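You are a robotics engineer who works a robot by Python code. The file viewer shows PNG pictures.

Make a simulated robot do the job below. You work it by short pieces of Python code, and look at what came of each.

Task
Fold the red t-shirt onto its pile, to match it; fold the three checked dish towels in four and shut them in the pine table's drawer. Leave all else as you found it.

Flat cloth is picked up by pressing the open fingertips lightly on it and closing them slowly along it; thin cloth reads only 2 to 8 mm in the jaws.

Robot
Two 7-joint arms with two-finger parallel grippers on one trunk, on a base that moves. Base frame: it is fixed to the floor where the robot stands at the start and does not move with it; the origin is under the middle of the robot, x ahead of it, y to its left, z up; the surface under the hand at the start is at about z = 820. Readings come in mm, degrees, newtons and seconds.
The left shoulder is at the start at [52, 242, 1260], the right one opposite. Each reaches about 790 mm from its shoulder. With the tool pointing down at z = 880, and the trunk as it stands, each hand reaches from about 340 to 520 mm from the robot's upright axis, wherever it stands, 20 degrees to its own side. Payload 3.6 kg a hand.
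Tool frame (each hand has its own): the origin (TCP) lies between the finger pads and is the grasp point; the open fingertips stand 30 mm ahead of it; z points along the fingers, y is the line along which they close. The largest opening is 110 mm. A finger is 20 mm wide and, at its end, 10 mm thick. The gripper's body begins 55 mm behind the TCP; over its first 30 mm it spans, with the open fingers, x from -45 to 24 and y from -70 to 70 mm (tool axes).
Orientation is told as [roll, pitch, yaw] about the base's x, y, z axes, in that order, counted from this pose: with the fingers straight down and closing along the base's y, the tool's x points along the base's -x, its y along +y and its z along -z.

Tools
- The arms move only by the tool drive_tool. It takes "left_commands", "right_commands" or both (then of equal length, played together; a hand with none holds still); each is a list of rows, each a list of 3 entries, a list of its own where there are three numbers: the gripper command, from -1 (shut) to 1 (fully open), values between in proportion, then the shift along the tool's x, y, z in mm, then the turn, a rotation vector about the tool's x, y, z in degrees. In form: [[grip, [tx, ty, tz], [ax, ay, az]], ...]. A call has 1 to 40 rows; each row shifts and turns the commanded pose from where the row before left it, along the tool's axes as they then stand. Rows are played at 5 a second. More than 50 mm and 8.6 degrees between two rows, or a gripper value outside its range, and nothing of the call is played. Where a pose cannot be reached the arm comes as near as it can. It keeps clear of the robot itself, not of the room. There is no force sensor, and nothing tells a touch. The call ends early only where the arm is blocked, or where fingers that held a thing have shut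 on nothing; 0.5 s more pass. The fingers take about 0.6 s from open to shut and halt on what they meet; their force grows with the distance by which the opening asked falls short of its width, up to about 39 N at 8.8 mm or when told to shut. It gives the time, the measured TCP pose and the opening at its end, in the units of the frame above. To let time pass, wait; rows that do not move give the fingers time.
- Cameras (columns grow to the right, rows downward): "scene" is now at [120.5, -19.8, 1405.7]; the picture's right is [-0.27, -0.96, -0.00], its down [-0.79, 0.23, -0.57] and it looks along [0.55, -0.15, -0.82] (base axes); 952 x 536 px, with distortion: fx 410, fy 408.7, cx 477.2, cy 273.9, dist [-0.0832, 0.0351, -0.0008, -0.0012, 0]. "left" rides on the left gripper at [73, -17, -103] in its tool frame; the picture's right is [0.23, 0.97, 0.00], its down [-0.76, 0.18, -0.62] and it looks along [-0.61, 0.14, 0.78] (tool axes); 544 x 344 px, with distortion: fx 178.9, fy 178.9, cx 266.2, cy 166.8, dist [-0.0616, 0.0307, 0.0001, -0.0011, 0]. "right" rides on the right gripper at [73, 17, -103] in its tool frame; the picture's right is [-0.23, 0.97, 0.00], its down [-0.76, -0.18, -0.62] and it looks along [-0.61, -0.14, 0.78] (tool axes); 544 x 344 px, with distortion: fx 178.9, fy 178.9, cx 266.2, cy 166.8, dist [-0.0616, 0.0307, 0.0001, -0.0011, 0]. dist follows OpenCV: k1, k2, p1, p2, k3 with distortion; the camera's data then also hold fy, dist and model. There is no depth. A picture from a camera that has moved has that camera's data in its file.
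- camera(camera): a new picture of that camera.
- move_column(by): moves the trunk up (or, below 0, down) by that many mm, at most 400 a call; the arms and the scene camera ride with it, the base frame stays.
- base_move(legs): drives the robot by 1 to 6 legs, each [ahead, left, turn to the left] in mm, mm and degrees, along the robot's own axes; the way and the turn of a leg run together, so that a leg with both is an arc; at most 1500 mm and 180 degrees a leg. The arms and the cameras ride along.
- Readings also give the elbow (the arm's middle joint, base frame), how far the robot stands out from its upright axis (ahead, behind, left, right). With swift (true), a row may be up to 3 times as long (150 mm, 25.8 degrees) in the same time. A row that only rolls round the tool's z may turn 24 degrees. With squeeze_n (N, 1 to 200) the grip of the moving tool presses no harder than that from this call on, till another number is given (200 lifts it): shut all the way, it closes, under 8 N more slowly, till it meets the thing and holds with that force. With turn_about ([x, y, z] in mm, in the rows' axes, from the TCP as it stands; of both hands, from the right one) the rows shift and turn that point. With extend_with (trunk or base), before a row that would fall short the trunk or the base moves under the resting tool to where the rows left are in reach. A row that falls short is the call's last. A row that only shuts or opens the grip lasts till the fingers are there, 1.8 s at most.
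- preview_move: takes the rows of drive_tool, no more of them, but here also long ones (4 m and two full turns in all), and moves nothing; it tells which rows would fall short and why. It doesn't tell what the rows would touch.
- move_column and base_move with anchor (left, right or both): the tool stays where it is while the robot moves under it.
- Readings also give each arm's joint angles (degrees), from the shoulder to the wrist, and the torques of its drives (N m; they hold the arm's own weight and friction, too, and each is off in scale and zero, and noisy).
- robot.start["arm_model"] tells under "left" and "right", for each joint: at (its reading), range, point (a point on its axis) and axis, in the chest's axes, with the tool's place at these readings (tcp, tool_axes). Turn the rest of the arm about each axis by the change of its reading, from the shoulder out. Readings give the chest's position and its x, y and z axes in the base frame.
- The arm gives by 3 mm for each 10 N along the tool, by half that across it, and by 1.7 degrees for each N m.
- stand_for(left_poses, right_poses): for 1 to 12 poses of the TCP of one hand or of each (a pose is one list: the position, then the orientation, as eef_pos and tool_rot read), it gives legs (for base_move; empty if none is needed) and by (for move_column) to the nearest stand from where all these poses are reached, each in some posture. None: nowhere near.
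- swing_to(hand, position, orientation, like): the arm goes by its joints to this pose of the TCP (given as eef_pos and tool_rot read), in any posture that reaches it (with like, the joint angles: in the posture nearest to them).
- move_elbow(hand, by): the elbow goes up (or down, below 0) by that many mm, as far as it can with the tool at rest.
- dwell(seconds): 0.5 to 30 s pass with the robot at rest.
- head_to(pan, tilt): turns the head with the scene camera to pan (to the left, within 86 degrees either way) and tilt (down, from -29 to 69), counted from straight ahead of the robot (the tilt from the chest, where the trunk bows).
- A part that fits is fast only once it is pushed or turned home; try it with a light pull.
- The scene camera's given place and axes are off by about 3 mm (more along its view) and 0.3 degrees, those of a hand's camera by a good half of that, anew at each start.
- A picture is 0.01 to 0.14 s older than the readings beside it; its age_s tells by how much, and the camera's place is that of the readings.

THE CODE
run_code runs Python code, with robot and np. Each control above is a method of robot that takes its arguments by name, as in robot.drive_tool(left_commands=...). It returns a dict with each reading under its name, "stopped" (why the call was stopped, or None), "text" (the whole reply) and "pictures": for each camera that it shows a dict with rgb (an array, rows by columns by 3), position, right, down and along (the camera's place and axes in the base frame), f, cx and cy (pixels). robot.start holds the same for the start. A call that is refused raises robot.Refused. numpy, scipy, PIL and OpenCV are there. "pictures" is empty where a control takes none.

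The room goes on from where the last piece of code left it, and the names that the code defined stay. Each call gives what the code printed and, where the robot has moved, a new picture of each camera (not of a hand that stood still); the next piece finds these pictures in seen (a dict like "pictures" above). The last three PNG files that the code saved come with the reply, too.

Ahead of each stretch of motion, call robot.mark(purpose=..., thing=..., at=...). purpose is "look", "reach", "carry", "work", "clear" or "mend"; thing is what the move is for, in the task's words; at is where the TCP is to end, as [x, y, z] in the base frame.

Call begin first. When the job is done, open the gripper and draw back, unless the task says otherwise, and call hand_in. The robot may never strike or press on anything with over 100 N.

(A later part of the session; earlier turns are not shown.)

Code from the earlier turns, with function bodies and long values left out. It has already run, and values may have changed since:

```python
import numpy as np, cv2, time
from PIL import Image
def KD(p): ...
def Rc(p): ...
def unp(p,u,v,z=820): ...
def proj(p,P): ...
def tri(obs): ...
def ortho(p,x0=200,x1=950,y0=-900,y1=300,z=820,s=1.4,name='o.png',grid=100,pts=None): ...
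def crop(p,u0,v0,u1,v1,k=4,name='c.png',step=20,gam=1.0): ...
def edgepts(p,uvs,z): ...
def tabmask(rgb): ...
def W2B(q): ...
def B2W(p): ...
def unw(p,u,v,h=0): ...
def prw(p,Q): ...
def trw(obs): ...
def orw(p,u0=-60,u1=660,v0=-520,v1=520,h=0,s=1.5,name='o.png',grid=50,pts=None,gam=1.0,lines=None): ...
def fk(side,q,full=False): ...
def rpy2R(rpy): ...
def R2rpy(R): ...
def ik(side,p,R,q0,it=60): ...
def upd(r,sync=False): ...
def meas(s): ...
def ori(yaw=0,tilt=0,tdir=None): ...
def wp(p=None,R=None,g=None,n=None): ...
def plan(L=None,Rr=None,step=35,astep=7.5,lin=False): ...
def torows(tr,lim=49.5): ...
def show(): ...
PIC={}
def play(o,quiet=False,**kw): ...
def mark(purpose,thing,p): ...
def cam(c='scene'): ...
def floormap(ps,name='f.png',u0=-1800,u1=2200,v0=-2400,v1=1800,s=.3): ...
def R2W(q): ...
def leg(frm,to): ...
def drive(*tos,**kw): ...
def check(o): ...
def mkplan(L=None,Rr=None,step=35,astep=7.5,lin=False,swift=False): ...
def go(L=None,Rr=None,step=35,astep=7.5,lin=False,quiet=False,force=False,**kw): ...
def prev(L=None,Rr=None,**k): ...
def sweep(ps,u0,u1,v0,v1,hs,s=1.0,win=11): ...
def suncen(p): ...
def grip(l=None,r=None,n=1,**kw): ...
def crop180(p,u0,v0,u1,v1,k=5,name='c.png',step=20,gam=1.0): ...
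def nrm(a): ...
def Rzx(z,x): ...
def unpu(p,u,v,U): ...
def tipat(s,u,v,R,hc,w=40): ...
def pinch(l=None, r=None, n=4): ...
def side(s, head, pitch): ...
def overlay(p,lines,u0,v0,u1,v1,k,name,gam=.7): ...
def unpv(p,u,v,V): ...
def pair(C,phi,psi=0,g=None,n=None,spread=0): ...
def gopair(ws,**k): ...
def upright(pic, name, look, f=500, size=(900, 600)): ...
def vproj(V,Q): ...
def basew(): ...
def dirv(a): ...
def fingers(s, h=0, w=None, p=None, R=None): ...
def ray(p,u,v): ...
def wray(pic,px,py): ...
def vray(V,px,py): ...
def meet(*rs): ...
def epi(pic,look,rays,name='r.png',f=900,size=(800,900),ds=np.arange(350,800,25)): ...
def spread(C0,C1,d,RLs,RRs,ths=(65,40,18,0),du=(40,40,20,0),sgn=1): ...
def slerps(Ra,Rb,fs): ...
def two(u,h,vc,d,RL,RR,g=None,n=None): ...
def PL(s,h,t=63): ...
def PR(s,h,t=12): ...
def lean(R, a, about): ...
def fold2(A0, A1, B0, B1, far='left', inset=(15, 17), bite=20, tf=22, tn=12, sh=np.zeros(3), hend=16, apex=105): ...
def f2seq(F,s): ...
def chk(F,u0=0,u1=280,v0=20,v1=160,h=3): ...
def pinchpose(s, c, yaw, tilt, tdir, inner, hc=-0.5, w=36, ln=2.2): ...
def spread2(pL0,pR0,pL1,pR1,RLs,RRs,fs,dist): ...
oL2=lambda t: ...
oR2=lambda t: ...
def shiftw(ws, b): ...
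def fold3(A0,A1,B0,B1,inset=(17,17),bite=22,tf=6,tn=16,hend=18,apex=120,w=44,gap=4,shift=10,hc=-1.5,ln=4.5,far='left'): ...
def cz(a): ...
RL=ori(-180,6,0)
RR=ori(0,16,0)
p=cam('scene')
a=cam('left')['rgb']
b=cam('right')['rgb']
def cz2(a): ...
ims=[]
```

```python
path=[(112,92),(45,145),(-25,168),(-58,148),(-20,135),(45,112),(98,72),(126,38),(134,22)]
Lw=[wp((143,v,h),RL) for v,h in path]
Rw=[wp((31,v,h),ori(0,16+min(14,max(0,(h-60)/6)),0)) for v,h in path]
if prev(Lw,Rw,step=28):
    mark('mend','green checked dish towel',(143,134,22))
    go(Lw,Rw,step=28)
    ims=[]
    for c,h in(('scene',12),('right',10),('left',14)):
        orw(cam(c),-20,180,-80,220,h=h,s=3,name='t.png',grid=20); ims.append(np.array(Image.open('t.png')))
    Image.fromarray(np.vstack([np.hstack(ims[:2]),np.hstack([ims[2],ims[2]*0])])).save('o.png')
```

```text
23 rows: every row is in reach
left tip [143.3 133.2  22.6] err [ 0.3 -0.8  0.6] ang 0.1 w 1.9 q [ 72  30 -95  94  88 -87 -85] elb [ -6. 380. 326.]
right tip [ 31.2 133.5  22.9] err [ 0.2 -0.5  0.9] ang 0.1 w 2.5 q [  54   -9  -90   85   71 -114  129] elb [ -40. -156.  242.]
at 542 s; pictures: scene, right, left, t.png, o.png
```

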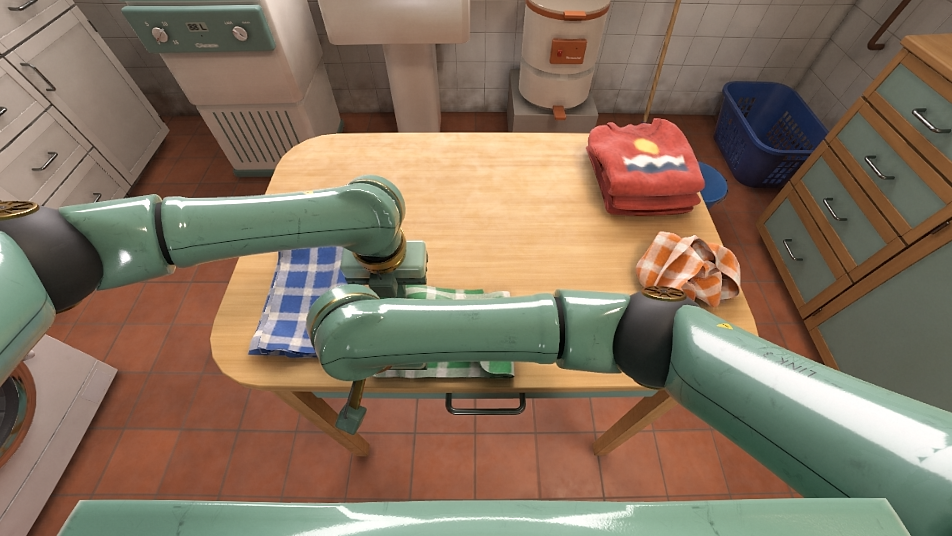

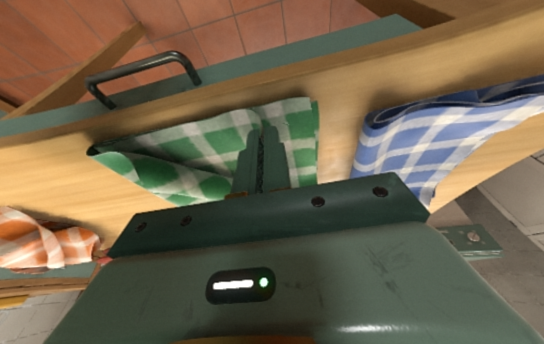

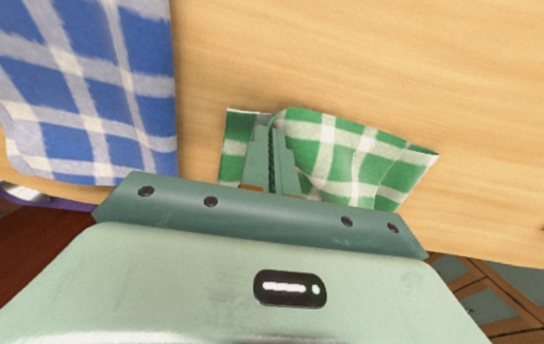

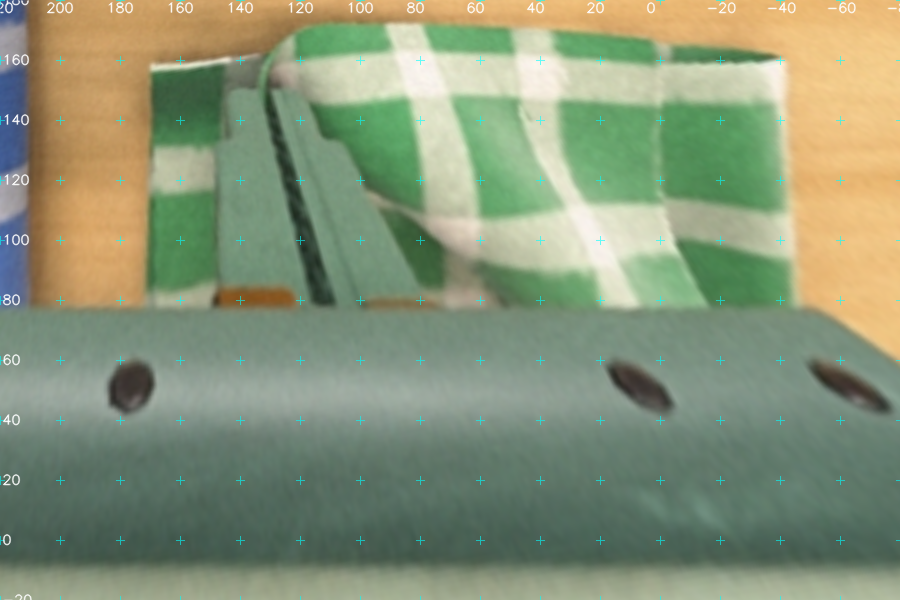

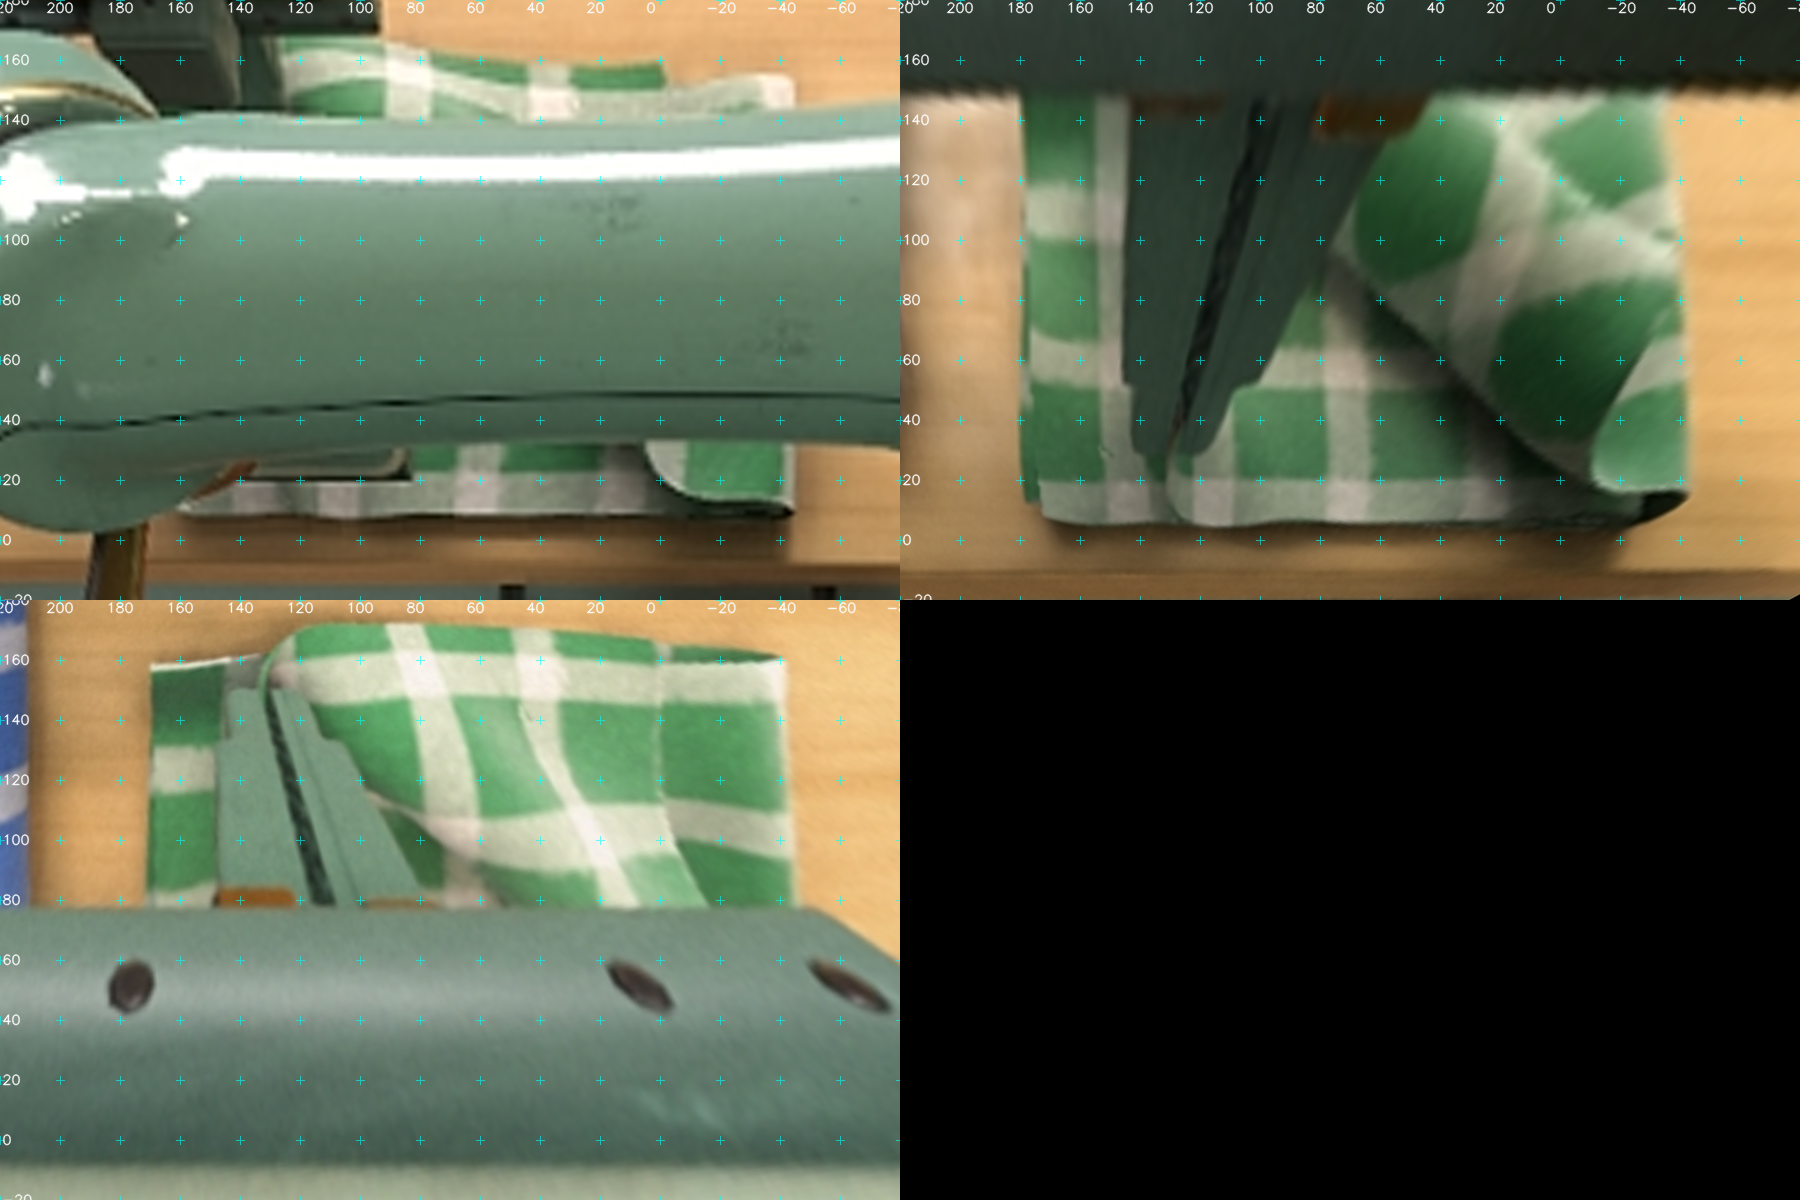

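```python
R1=ori(0,16,0)
Rw=[wp((31,136,18),R1,n=1),wp((31,150,18),R1,g=28,n=3),wp((31,172,24),R1,n=2),wp((25,170,60),R1,n=2),wp((40,70,90),ori(40,18,30),g=34),wp((135,5,70),ori(90,14,90))]
if prev(None,Rw,step=35):
    mark('mend','green checked dish towel',(135,5,70))
    go(None,Rw,step=35)
    p=cam('scene'); Image.fromarray(p['rgb']).save('s.png')
    ims=[]
    for c,h in(('scene',18),('right',18),('left',18)):
        orw(cam(c),-20,200,-80,220,h=h,s=3,name='t.png',grid=20); ims.append(np.array(Image.open('t.png')))
    Image.fromarray(np.vstack([np.hstack(ims[:2]),np.hstack([ims[2],ims[2]*0])])).save('o.png')
```

```text
21 rows: every row is in reach
left tip [143.5 132.9  22.8] err [ 0.5 -1.1  0.8] ang 0.1 w 1.9 q [ 72  30 -95  94  88 -87 -85] elb [ -6. 380. 326.]
right tip [135.3   4.7  70.5] err [ 0.3 -0.3  0.5] ang 0.4 w 34.1 q [ 63  17 -74  88  95 -97   4] elb [  -7. -300.  283.]
at 547 s; pictures: scene, right, s.png, t.png, o.png
```

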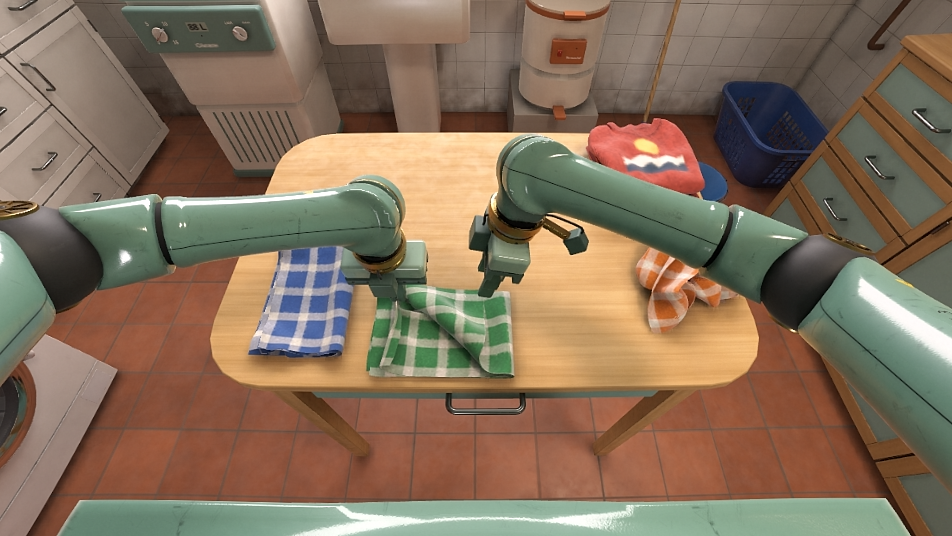

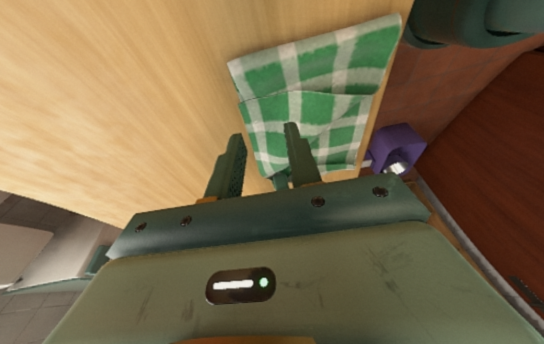

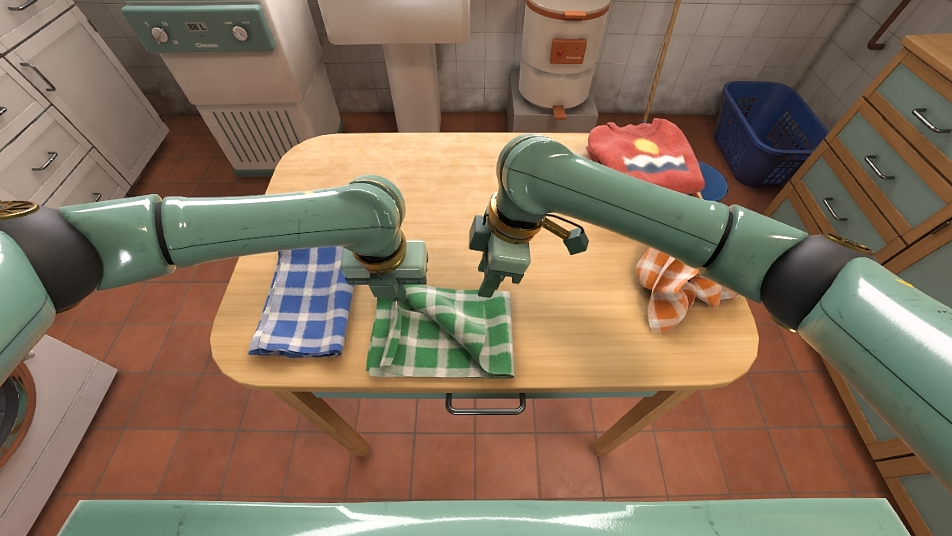

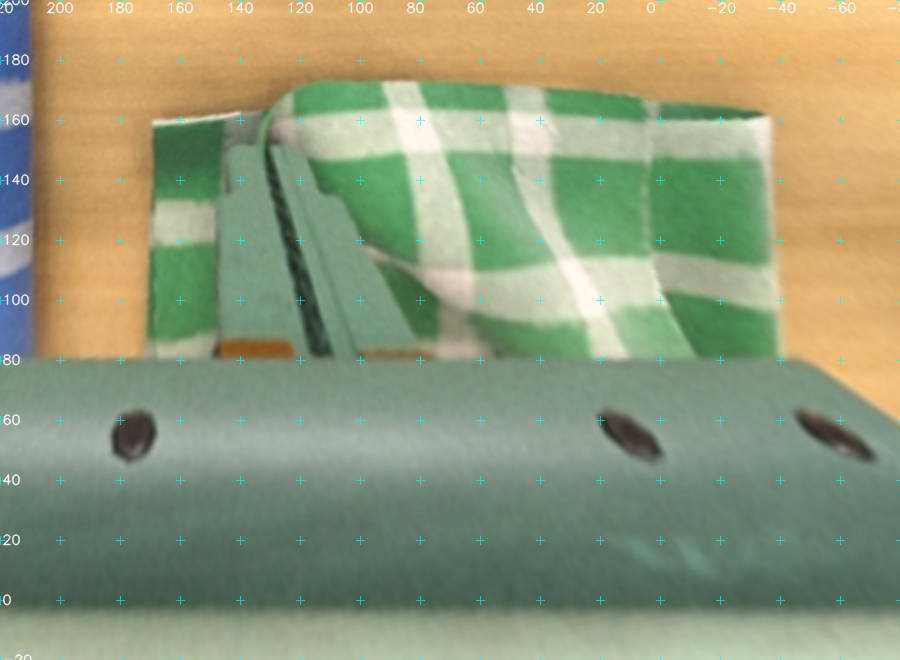

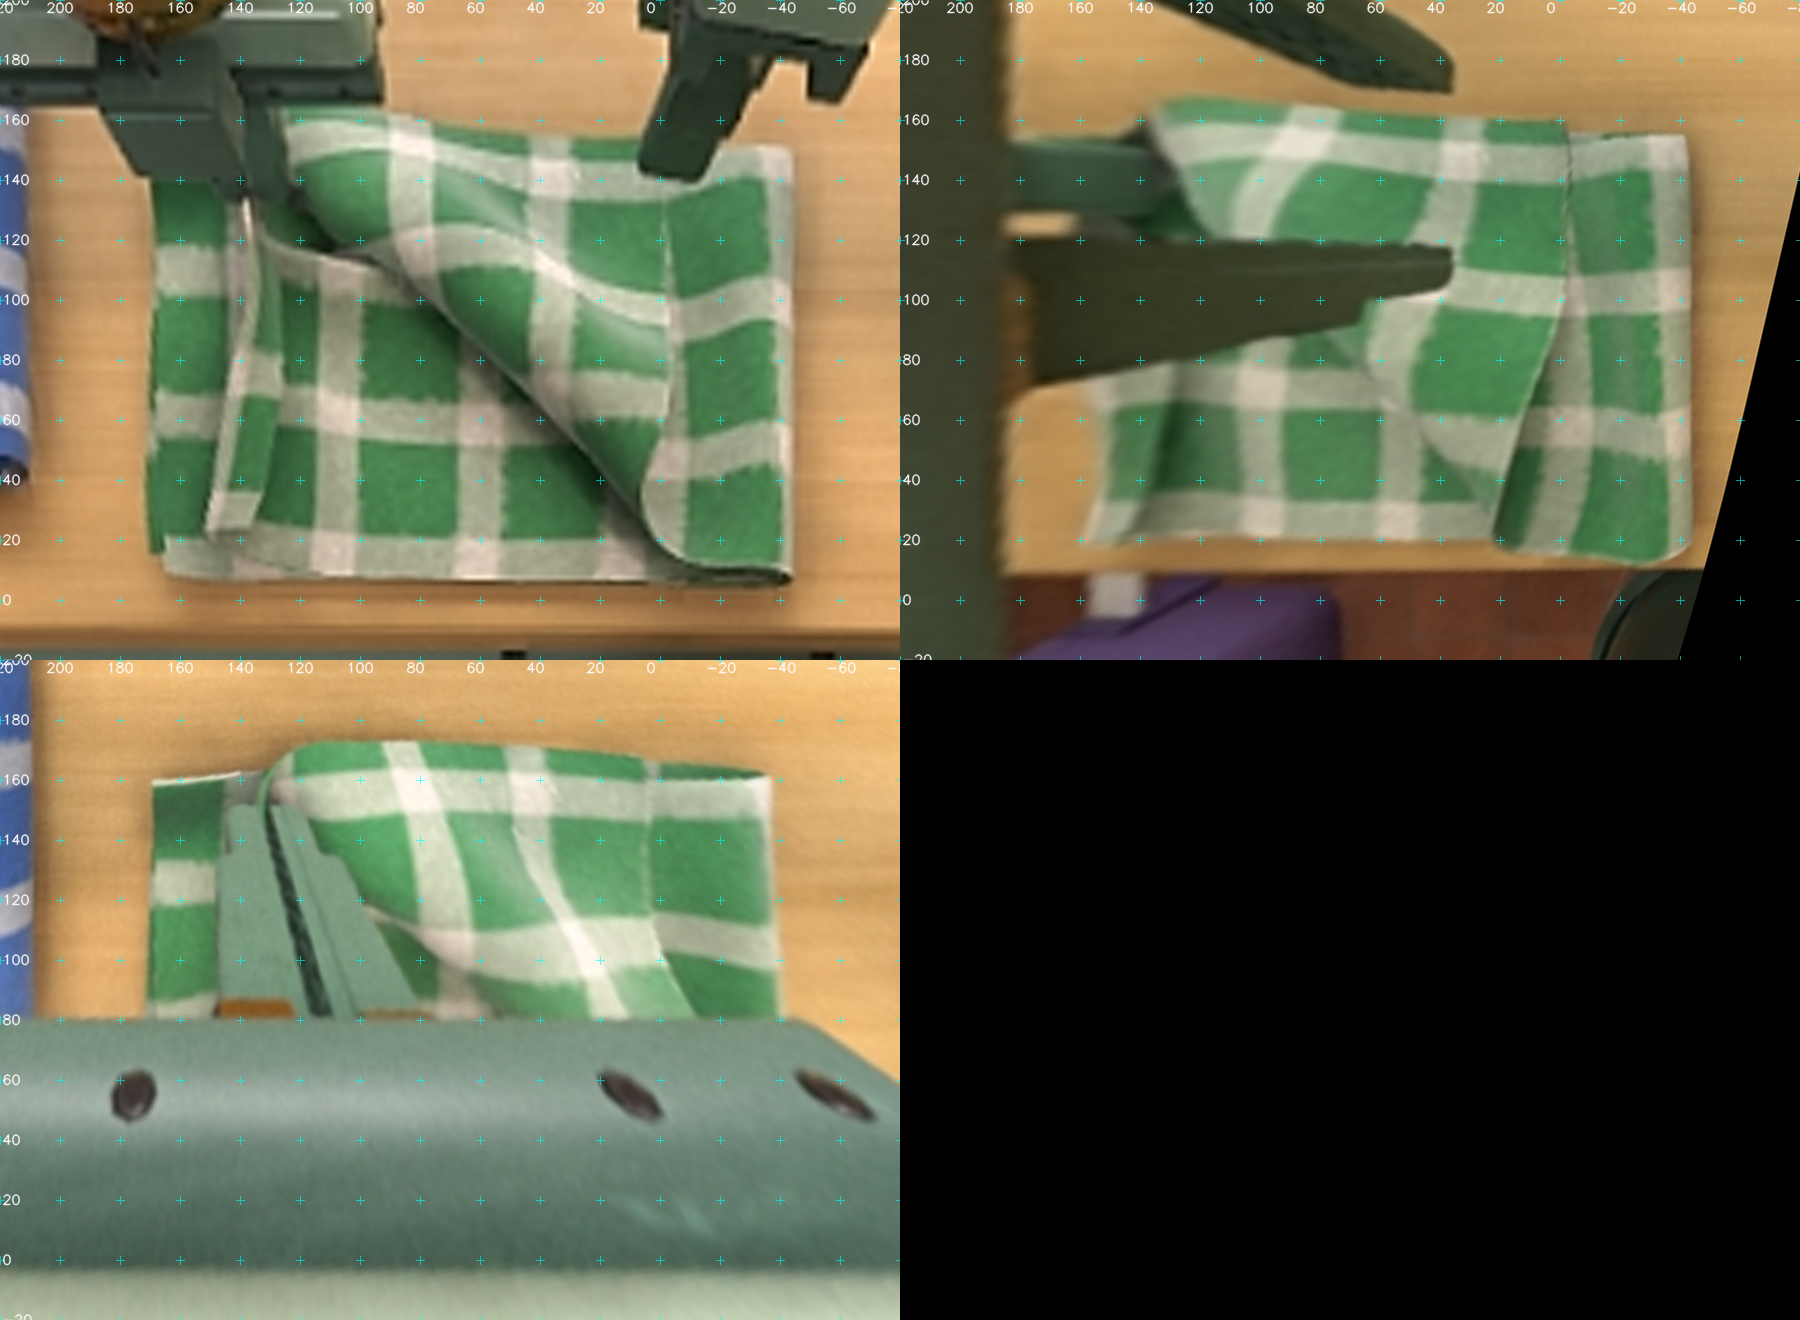

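```python
Rp=lean(ori(90,6,90),5.5,dirv(90))   # the finger nearer the robot stands higher
print(Rp.round(3))
c=np.array([148,20,0.])
go(None,[wp(c+[0,0,34],Rp,g=32),wp(c+[0,0,10.5],n=3)],step=18)
print([ (np.round(meas('right')[0]+sg*21*Rp[:,1],1)) for sg in(1,-1)])
a=cam('right');b=cam('left')
Image.fromarray(np.hstack([cv2.resize(b['rgb'][60:220,290:470],None,fx=4,fy=4,interpolation=cv2.INTER_CUBIC),cv2.resize(a['rgb'][60:220,170:350],None,fx=4,fy=4,interpolation=cv2.INTER_CUBIC)])).save('h.png')
```

```text
[[-0.  -1.  -0.1]
 [-1.   0.   0.1]
 [-0.1  0.1 -1. ]]
left tip [143.4 133.1  22.7] err [ 0.4 -0.9  0.7] ang 0.1 w 1.9 q [ 72  30 -95  94  88 -87 -85] elb [ -6. 380. 326.]
right tip [148.5  19.4  10.8] err [ 0.5 -0.6  0.3] ang 0.3 w 31.1 q [ 62   5 -78  65  94 -98  -3] elb [  -3. -231.  276.]
[array([127.6,  19.4,  12.8]), array([169.4,  19.4,   8.8])]
at 549 s; pictures: scene, right, h.png
```

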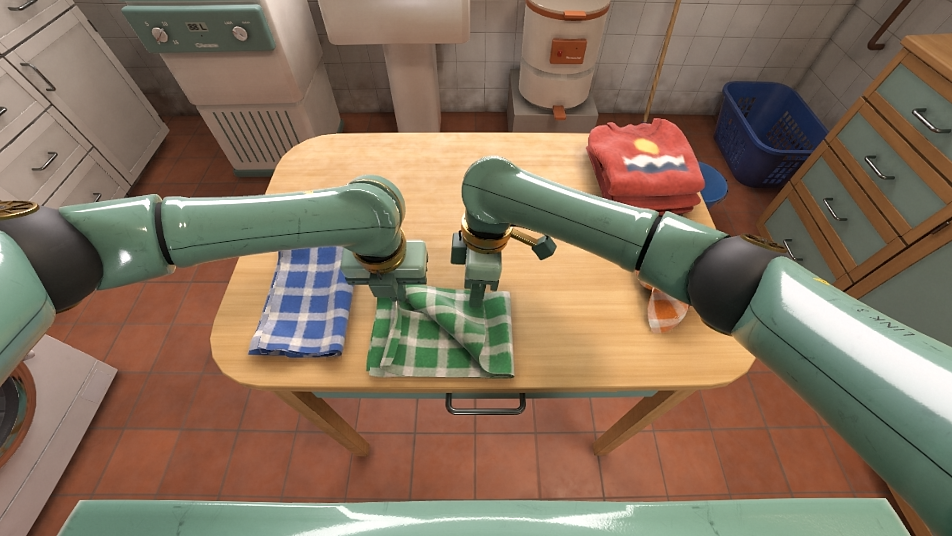

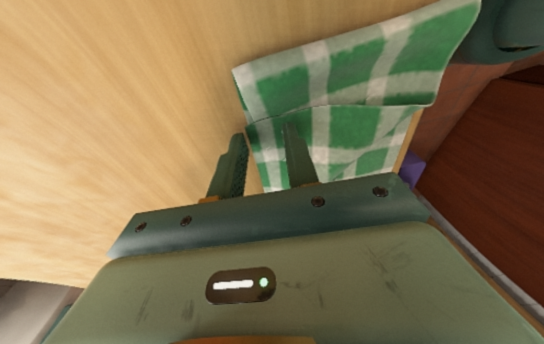

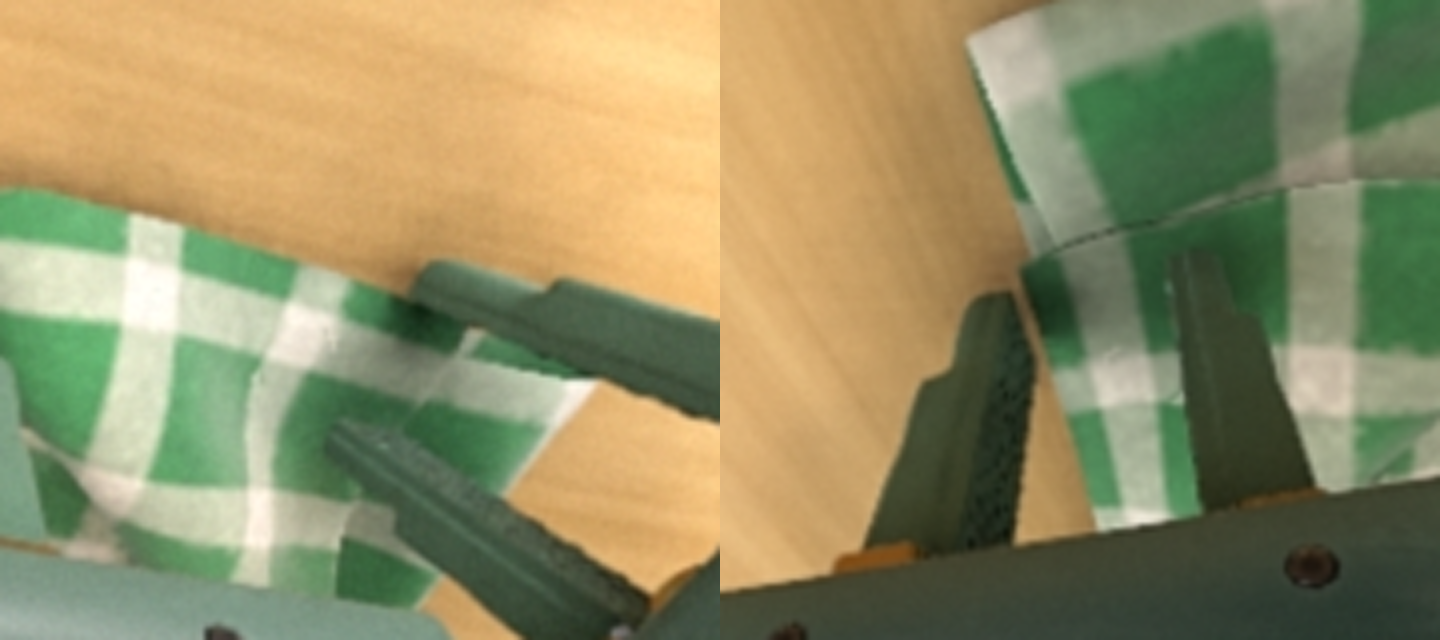

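```python
go(None,[wp(c+[0,0,8.3],n=1)])
a0=cam('right');b0=cam('left')
def zz(a,b): return np.hstack([cv2.resize(b['rgb'][60:220,290:470],None,fx=4,fy=4,interpolation=cv2.INTER_CUBIC),cv2.resize(a['rgb'][60:220,170:350],None,fx=4,fy=4,interpolation=cv2.INTER_CUBIC)])
Image.fromarray(zz(a0,b0)).save('h.png')
```

```text
left tip [143.4 133.1  22.7] err [ 0.4 -0.9  0.7] ang 0.1 w 1.9 q [ 72  30 -95  94  88 -87 -85] elb [ -6. 380. 326.]
right tip [148.7  19.6   9. ] err [ 0.7 -0.4  0.7] ang 0.3 w 31.1 q [ 62   5 -78  65  94 -98  -3] elb [  -4. -232.  275.]
at 549 s; pictures: scene, h.png
```

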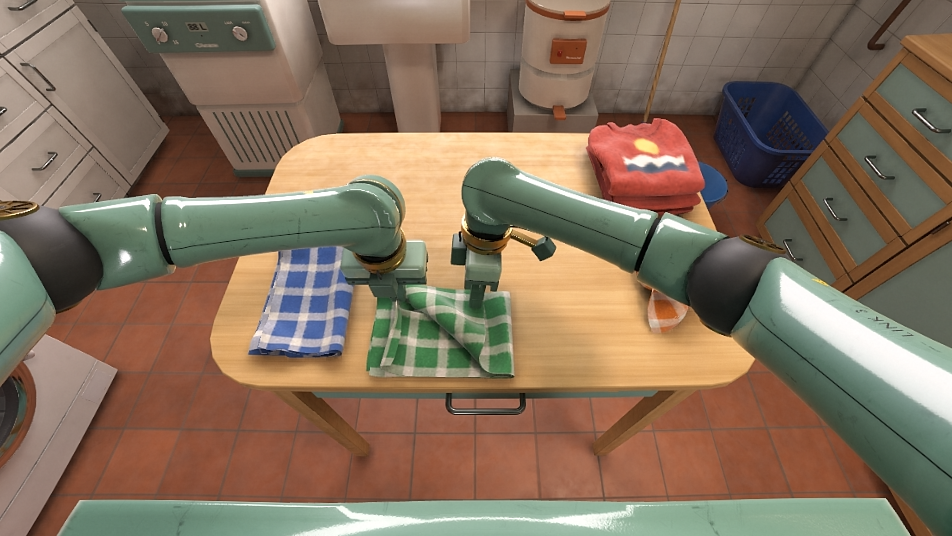

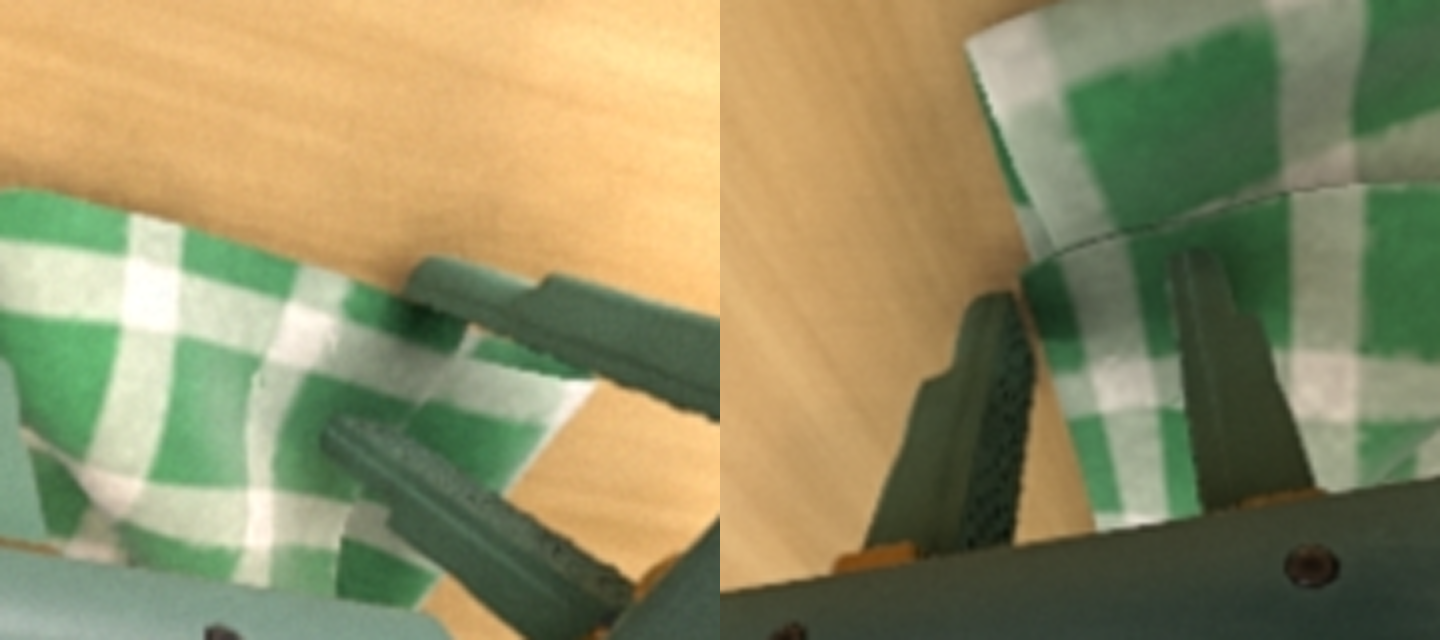

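```python
Rq=lean(ori(90,6,90),1,dirv(90))
go(None,[wp(c+[-3,0,8.5],Rp,g=20,n=3),wp(c+[-7,0,10],Rq,g=0,n=4)])
a0=cam('right');b0=cam('left')
go(None,[wp(c+[-16,4,36],Rq,n=3)])
a=cam('right');b=cam('left')
Image.fromarray(np.vstack([zz(a0,b0),zz(a,b)])).save('h.png')
p=cam('scene'); crop(p,350,250,540,390,k=6,name='c.png')
```

```text
left tip [143.3 133.1  22.8] err [ 0.3 -0.9  0.8] ang 0.1 w 1.9 q [ 72  30 -95  94  88 -87 -85] elb [ -6. 380. 326.]
right tip [141.9  18.8  10. ] err [ 0.9 -1.2 -0. ] ang 0.3 w 0.0 q [ 61   8 -79  72  89 -96   2] elb [  -7. -246.  271.]
left tip [143.3 133.1  22.7] err [ 0.3 -0.9  0.7] ang 0.1 w 1.9 q [ 72  30 -95  94  88 -87 -85] elb [ -6. 380. 326.]
right tip [131.8  22.8  36.2] err [-0.2 -1.2  0.2] ang 0.3 w 0.0 q [  63    9  -79   78   92 -100    8] elb [  -2. -254.  280.]
at 552 s; pictures: scene, right, h.png, c.png
```

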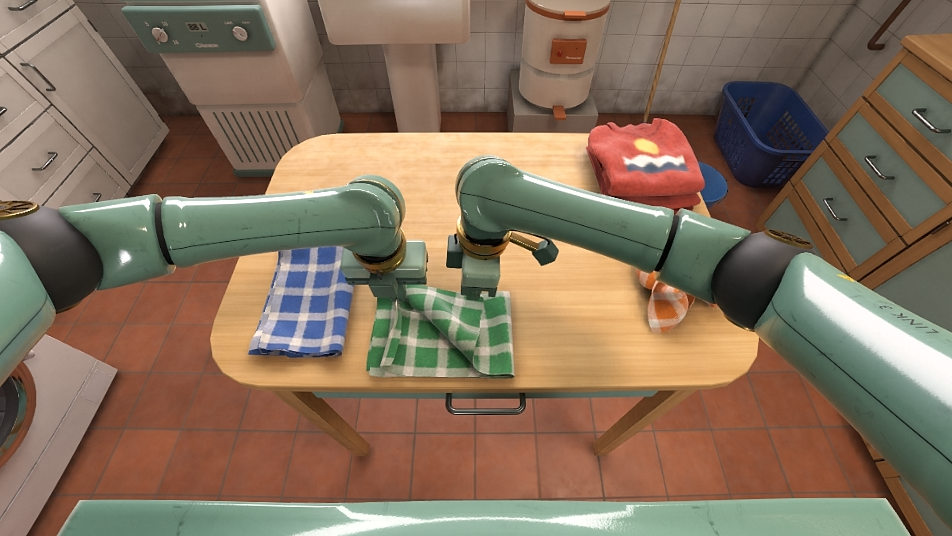

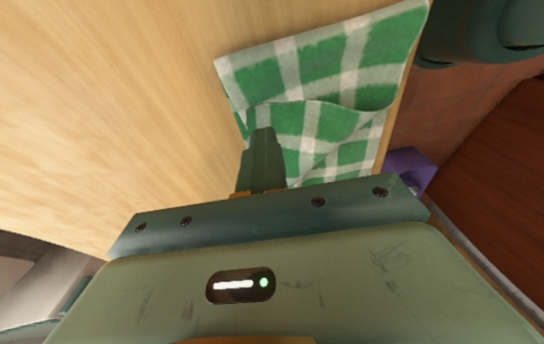

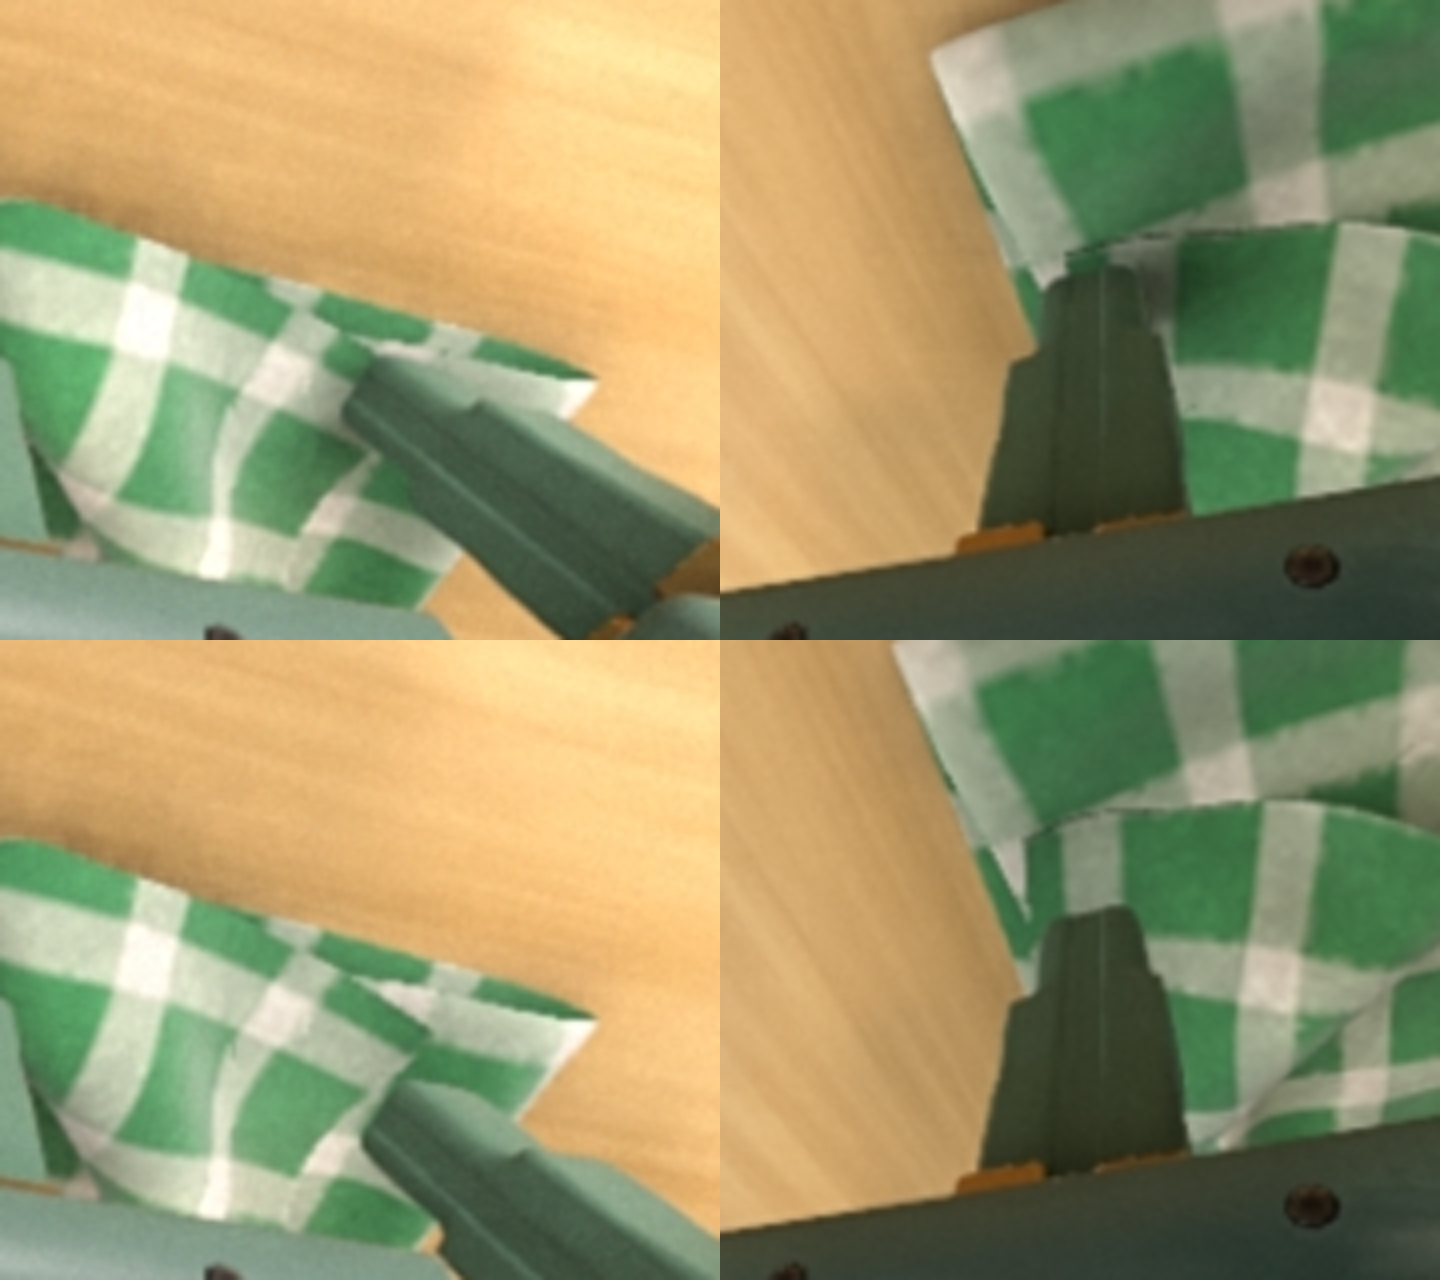

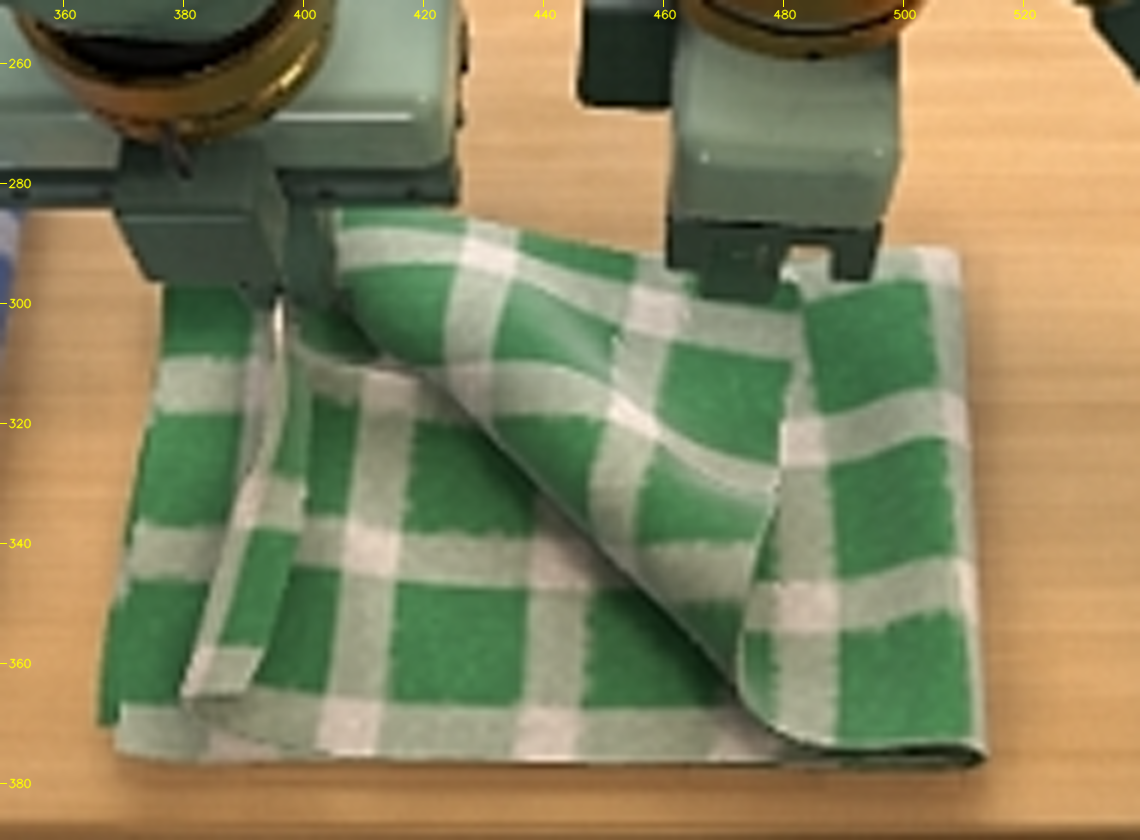

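```python
def lowc(R,w=0): return 10*abs(R[2,0])+(w/2+10)*abs(R[2,1])
def at(u,v,hl,R,g=None,n=None,w=0): return wp((u,v,hl+lowc(R,w)),R,g,n)
def boxpts(p,R):
    return np.array([p+R@np.array([x,y,z-30]) for x in np.linspace(-45,24,5) for y in np.linspace(-70,70,9) for z in(-55,-70,-85)])
Ra=ori(90,38,90)
Rw=[at(170,45,32,ori(90,26,90)),at(182,62,12,Ra),at(150,65,11.5,Ra),at(112,68,11.5,Ra),at(76,80,11.5,ori(62,32,70)),at(48,102,11.5,ori(35,26,50))]
Lw=[wp((143,131,34)),wp((143,128,46)),wp((143,128,46)),wp((143,128,46)),wp((143,130,38)),wp((143,132,28))]
for l,r in zip(Lw,Rw):
    A=boxpts(l['p'],RL);B=boxpts(r['p'],r['R']); print(np.linalg.norm(A[:,None]-B[None],axis=2).min().round(),end=' ')
prev(Lw,Rw,step=16)
```

```text
14.0 20.0 19.0 16.0 9.0 8.0 19 rows: every row is in reach
at 552 s; pictures: scene
```

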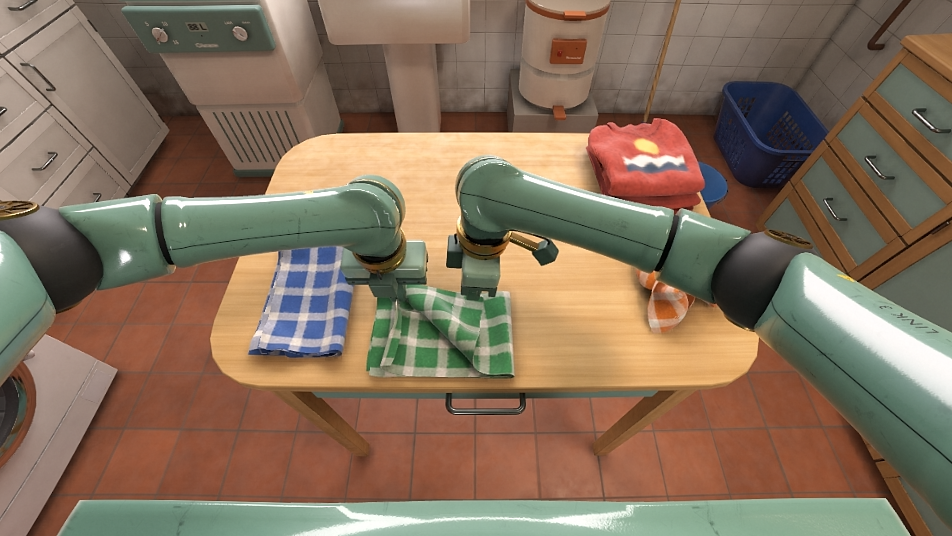

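```python
RL2=lean(RL,-22,(1,0,0))
Lw=[wp((143,131,34),RL2),wp((143,128,44)),wp((143,128,44)),wp((143,128,44)),wp((143,130,38)),wp((143,132,28))]
for l,r in zip(Lw,Rw):
    A=boxpts(l['p'],RL2);B=boxpts(r['p'],r['R']); print(np.linalg.norm(A[:,None]-B[None],axis=2).min().round(),end=' ')
mark('mend','green checked dish towel',Rw[-1]['p'])
go(Lw[:4],Rw[:4],step=16)
def look3(box=(350,250,540,390)):
    p=cam('scene'); crop(p,*box,k=6,name='c.png')
    a=cam('left')['rgb'];b=cam('right')['rgb']
    Image.fromarray(np.hstack([cz2(a),cz2(b)])).save('h.png')
look3()
```

```text
49.0 59.0 56.0 53.0 36.0 31.0 left tip [143.3 127.2  44.2] err [ 0.3 -0.8  0.2] ang 0.1 w 1.9 q [  65   42  -85   99   91  -66 -104] elb [-47. 436. 317.]
right tip [112.3  67.4  18.7] err [ 0.3 -0.6  1. ] ang 0.1 w 0.0 q [ 45  17 -65  84  85 -69 -21] elb [ -63. -298.  215.]
at 555 s; pictures: scene, right, left, c.png, h.png
```

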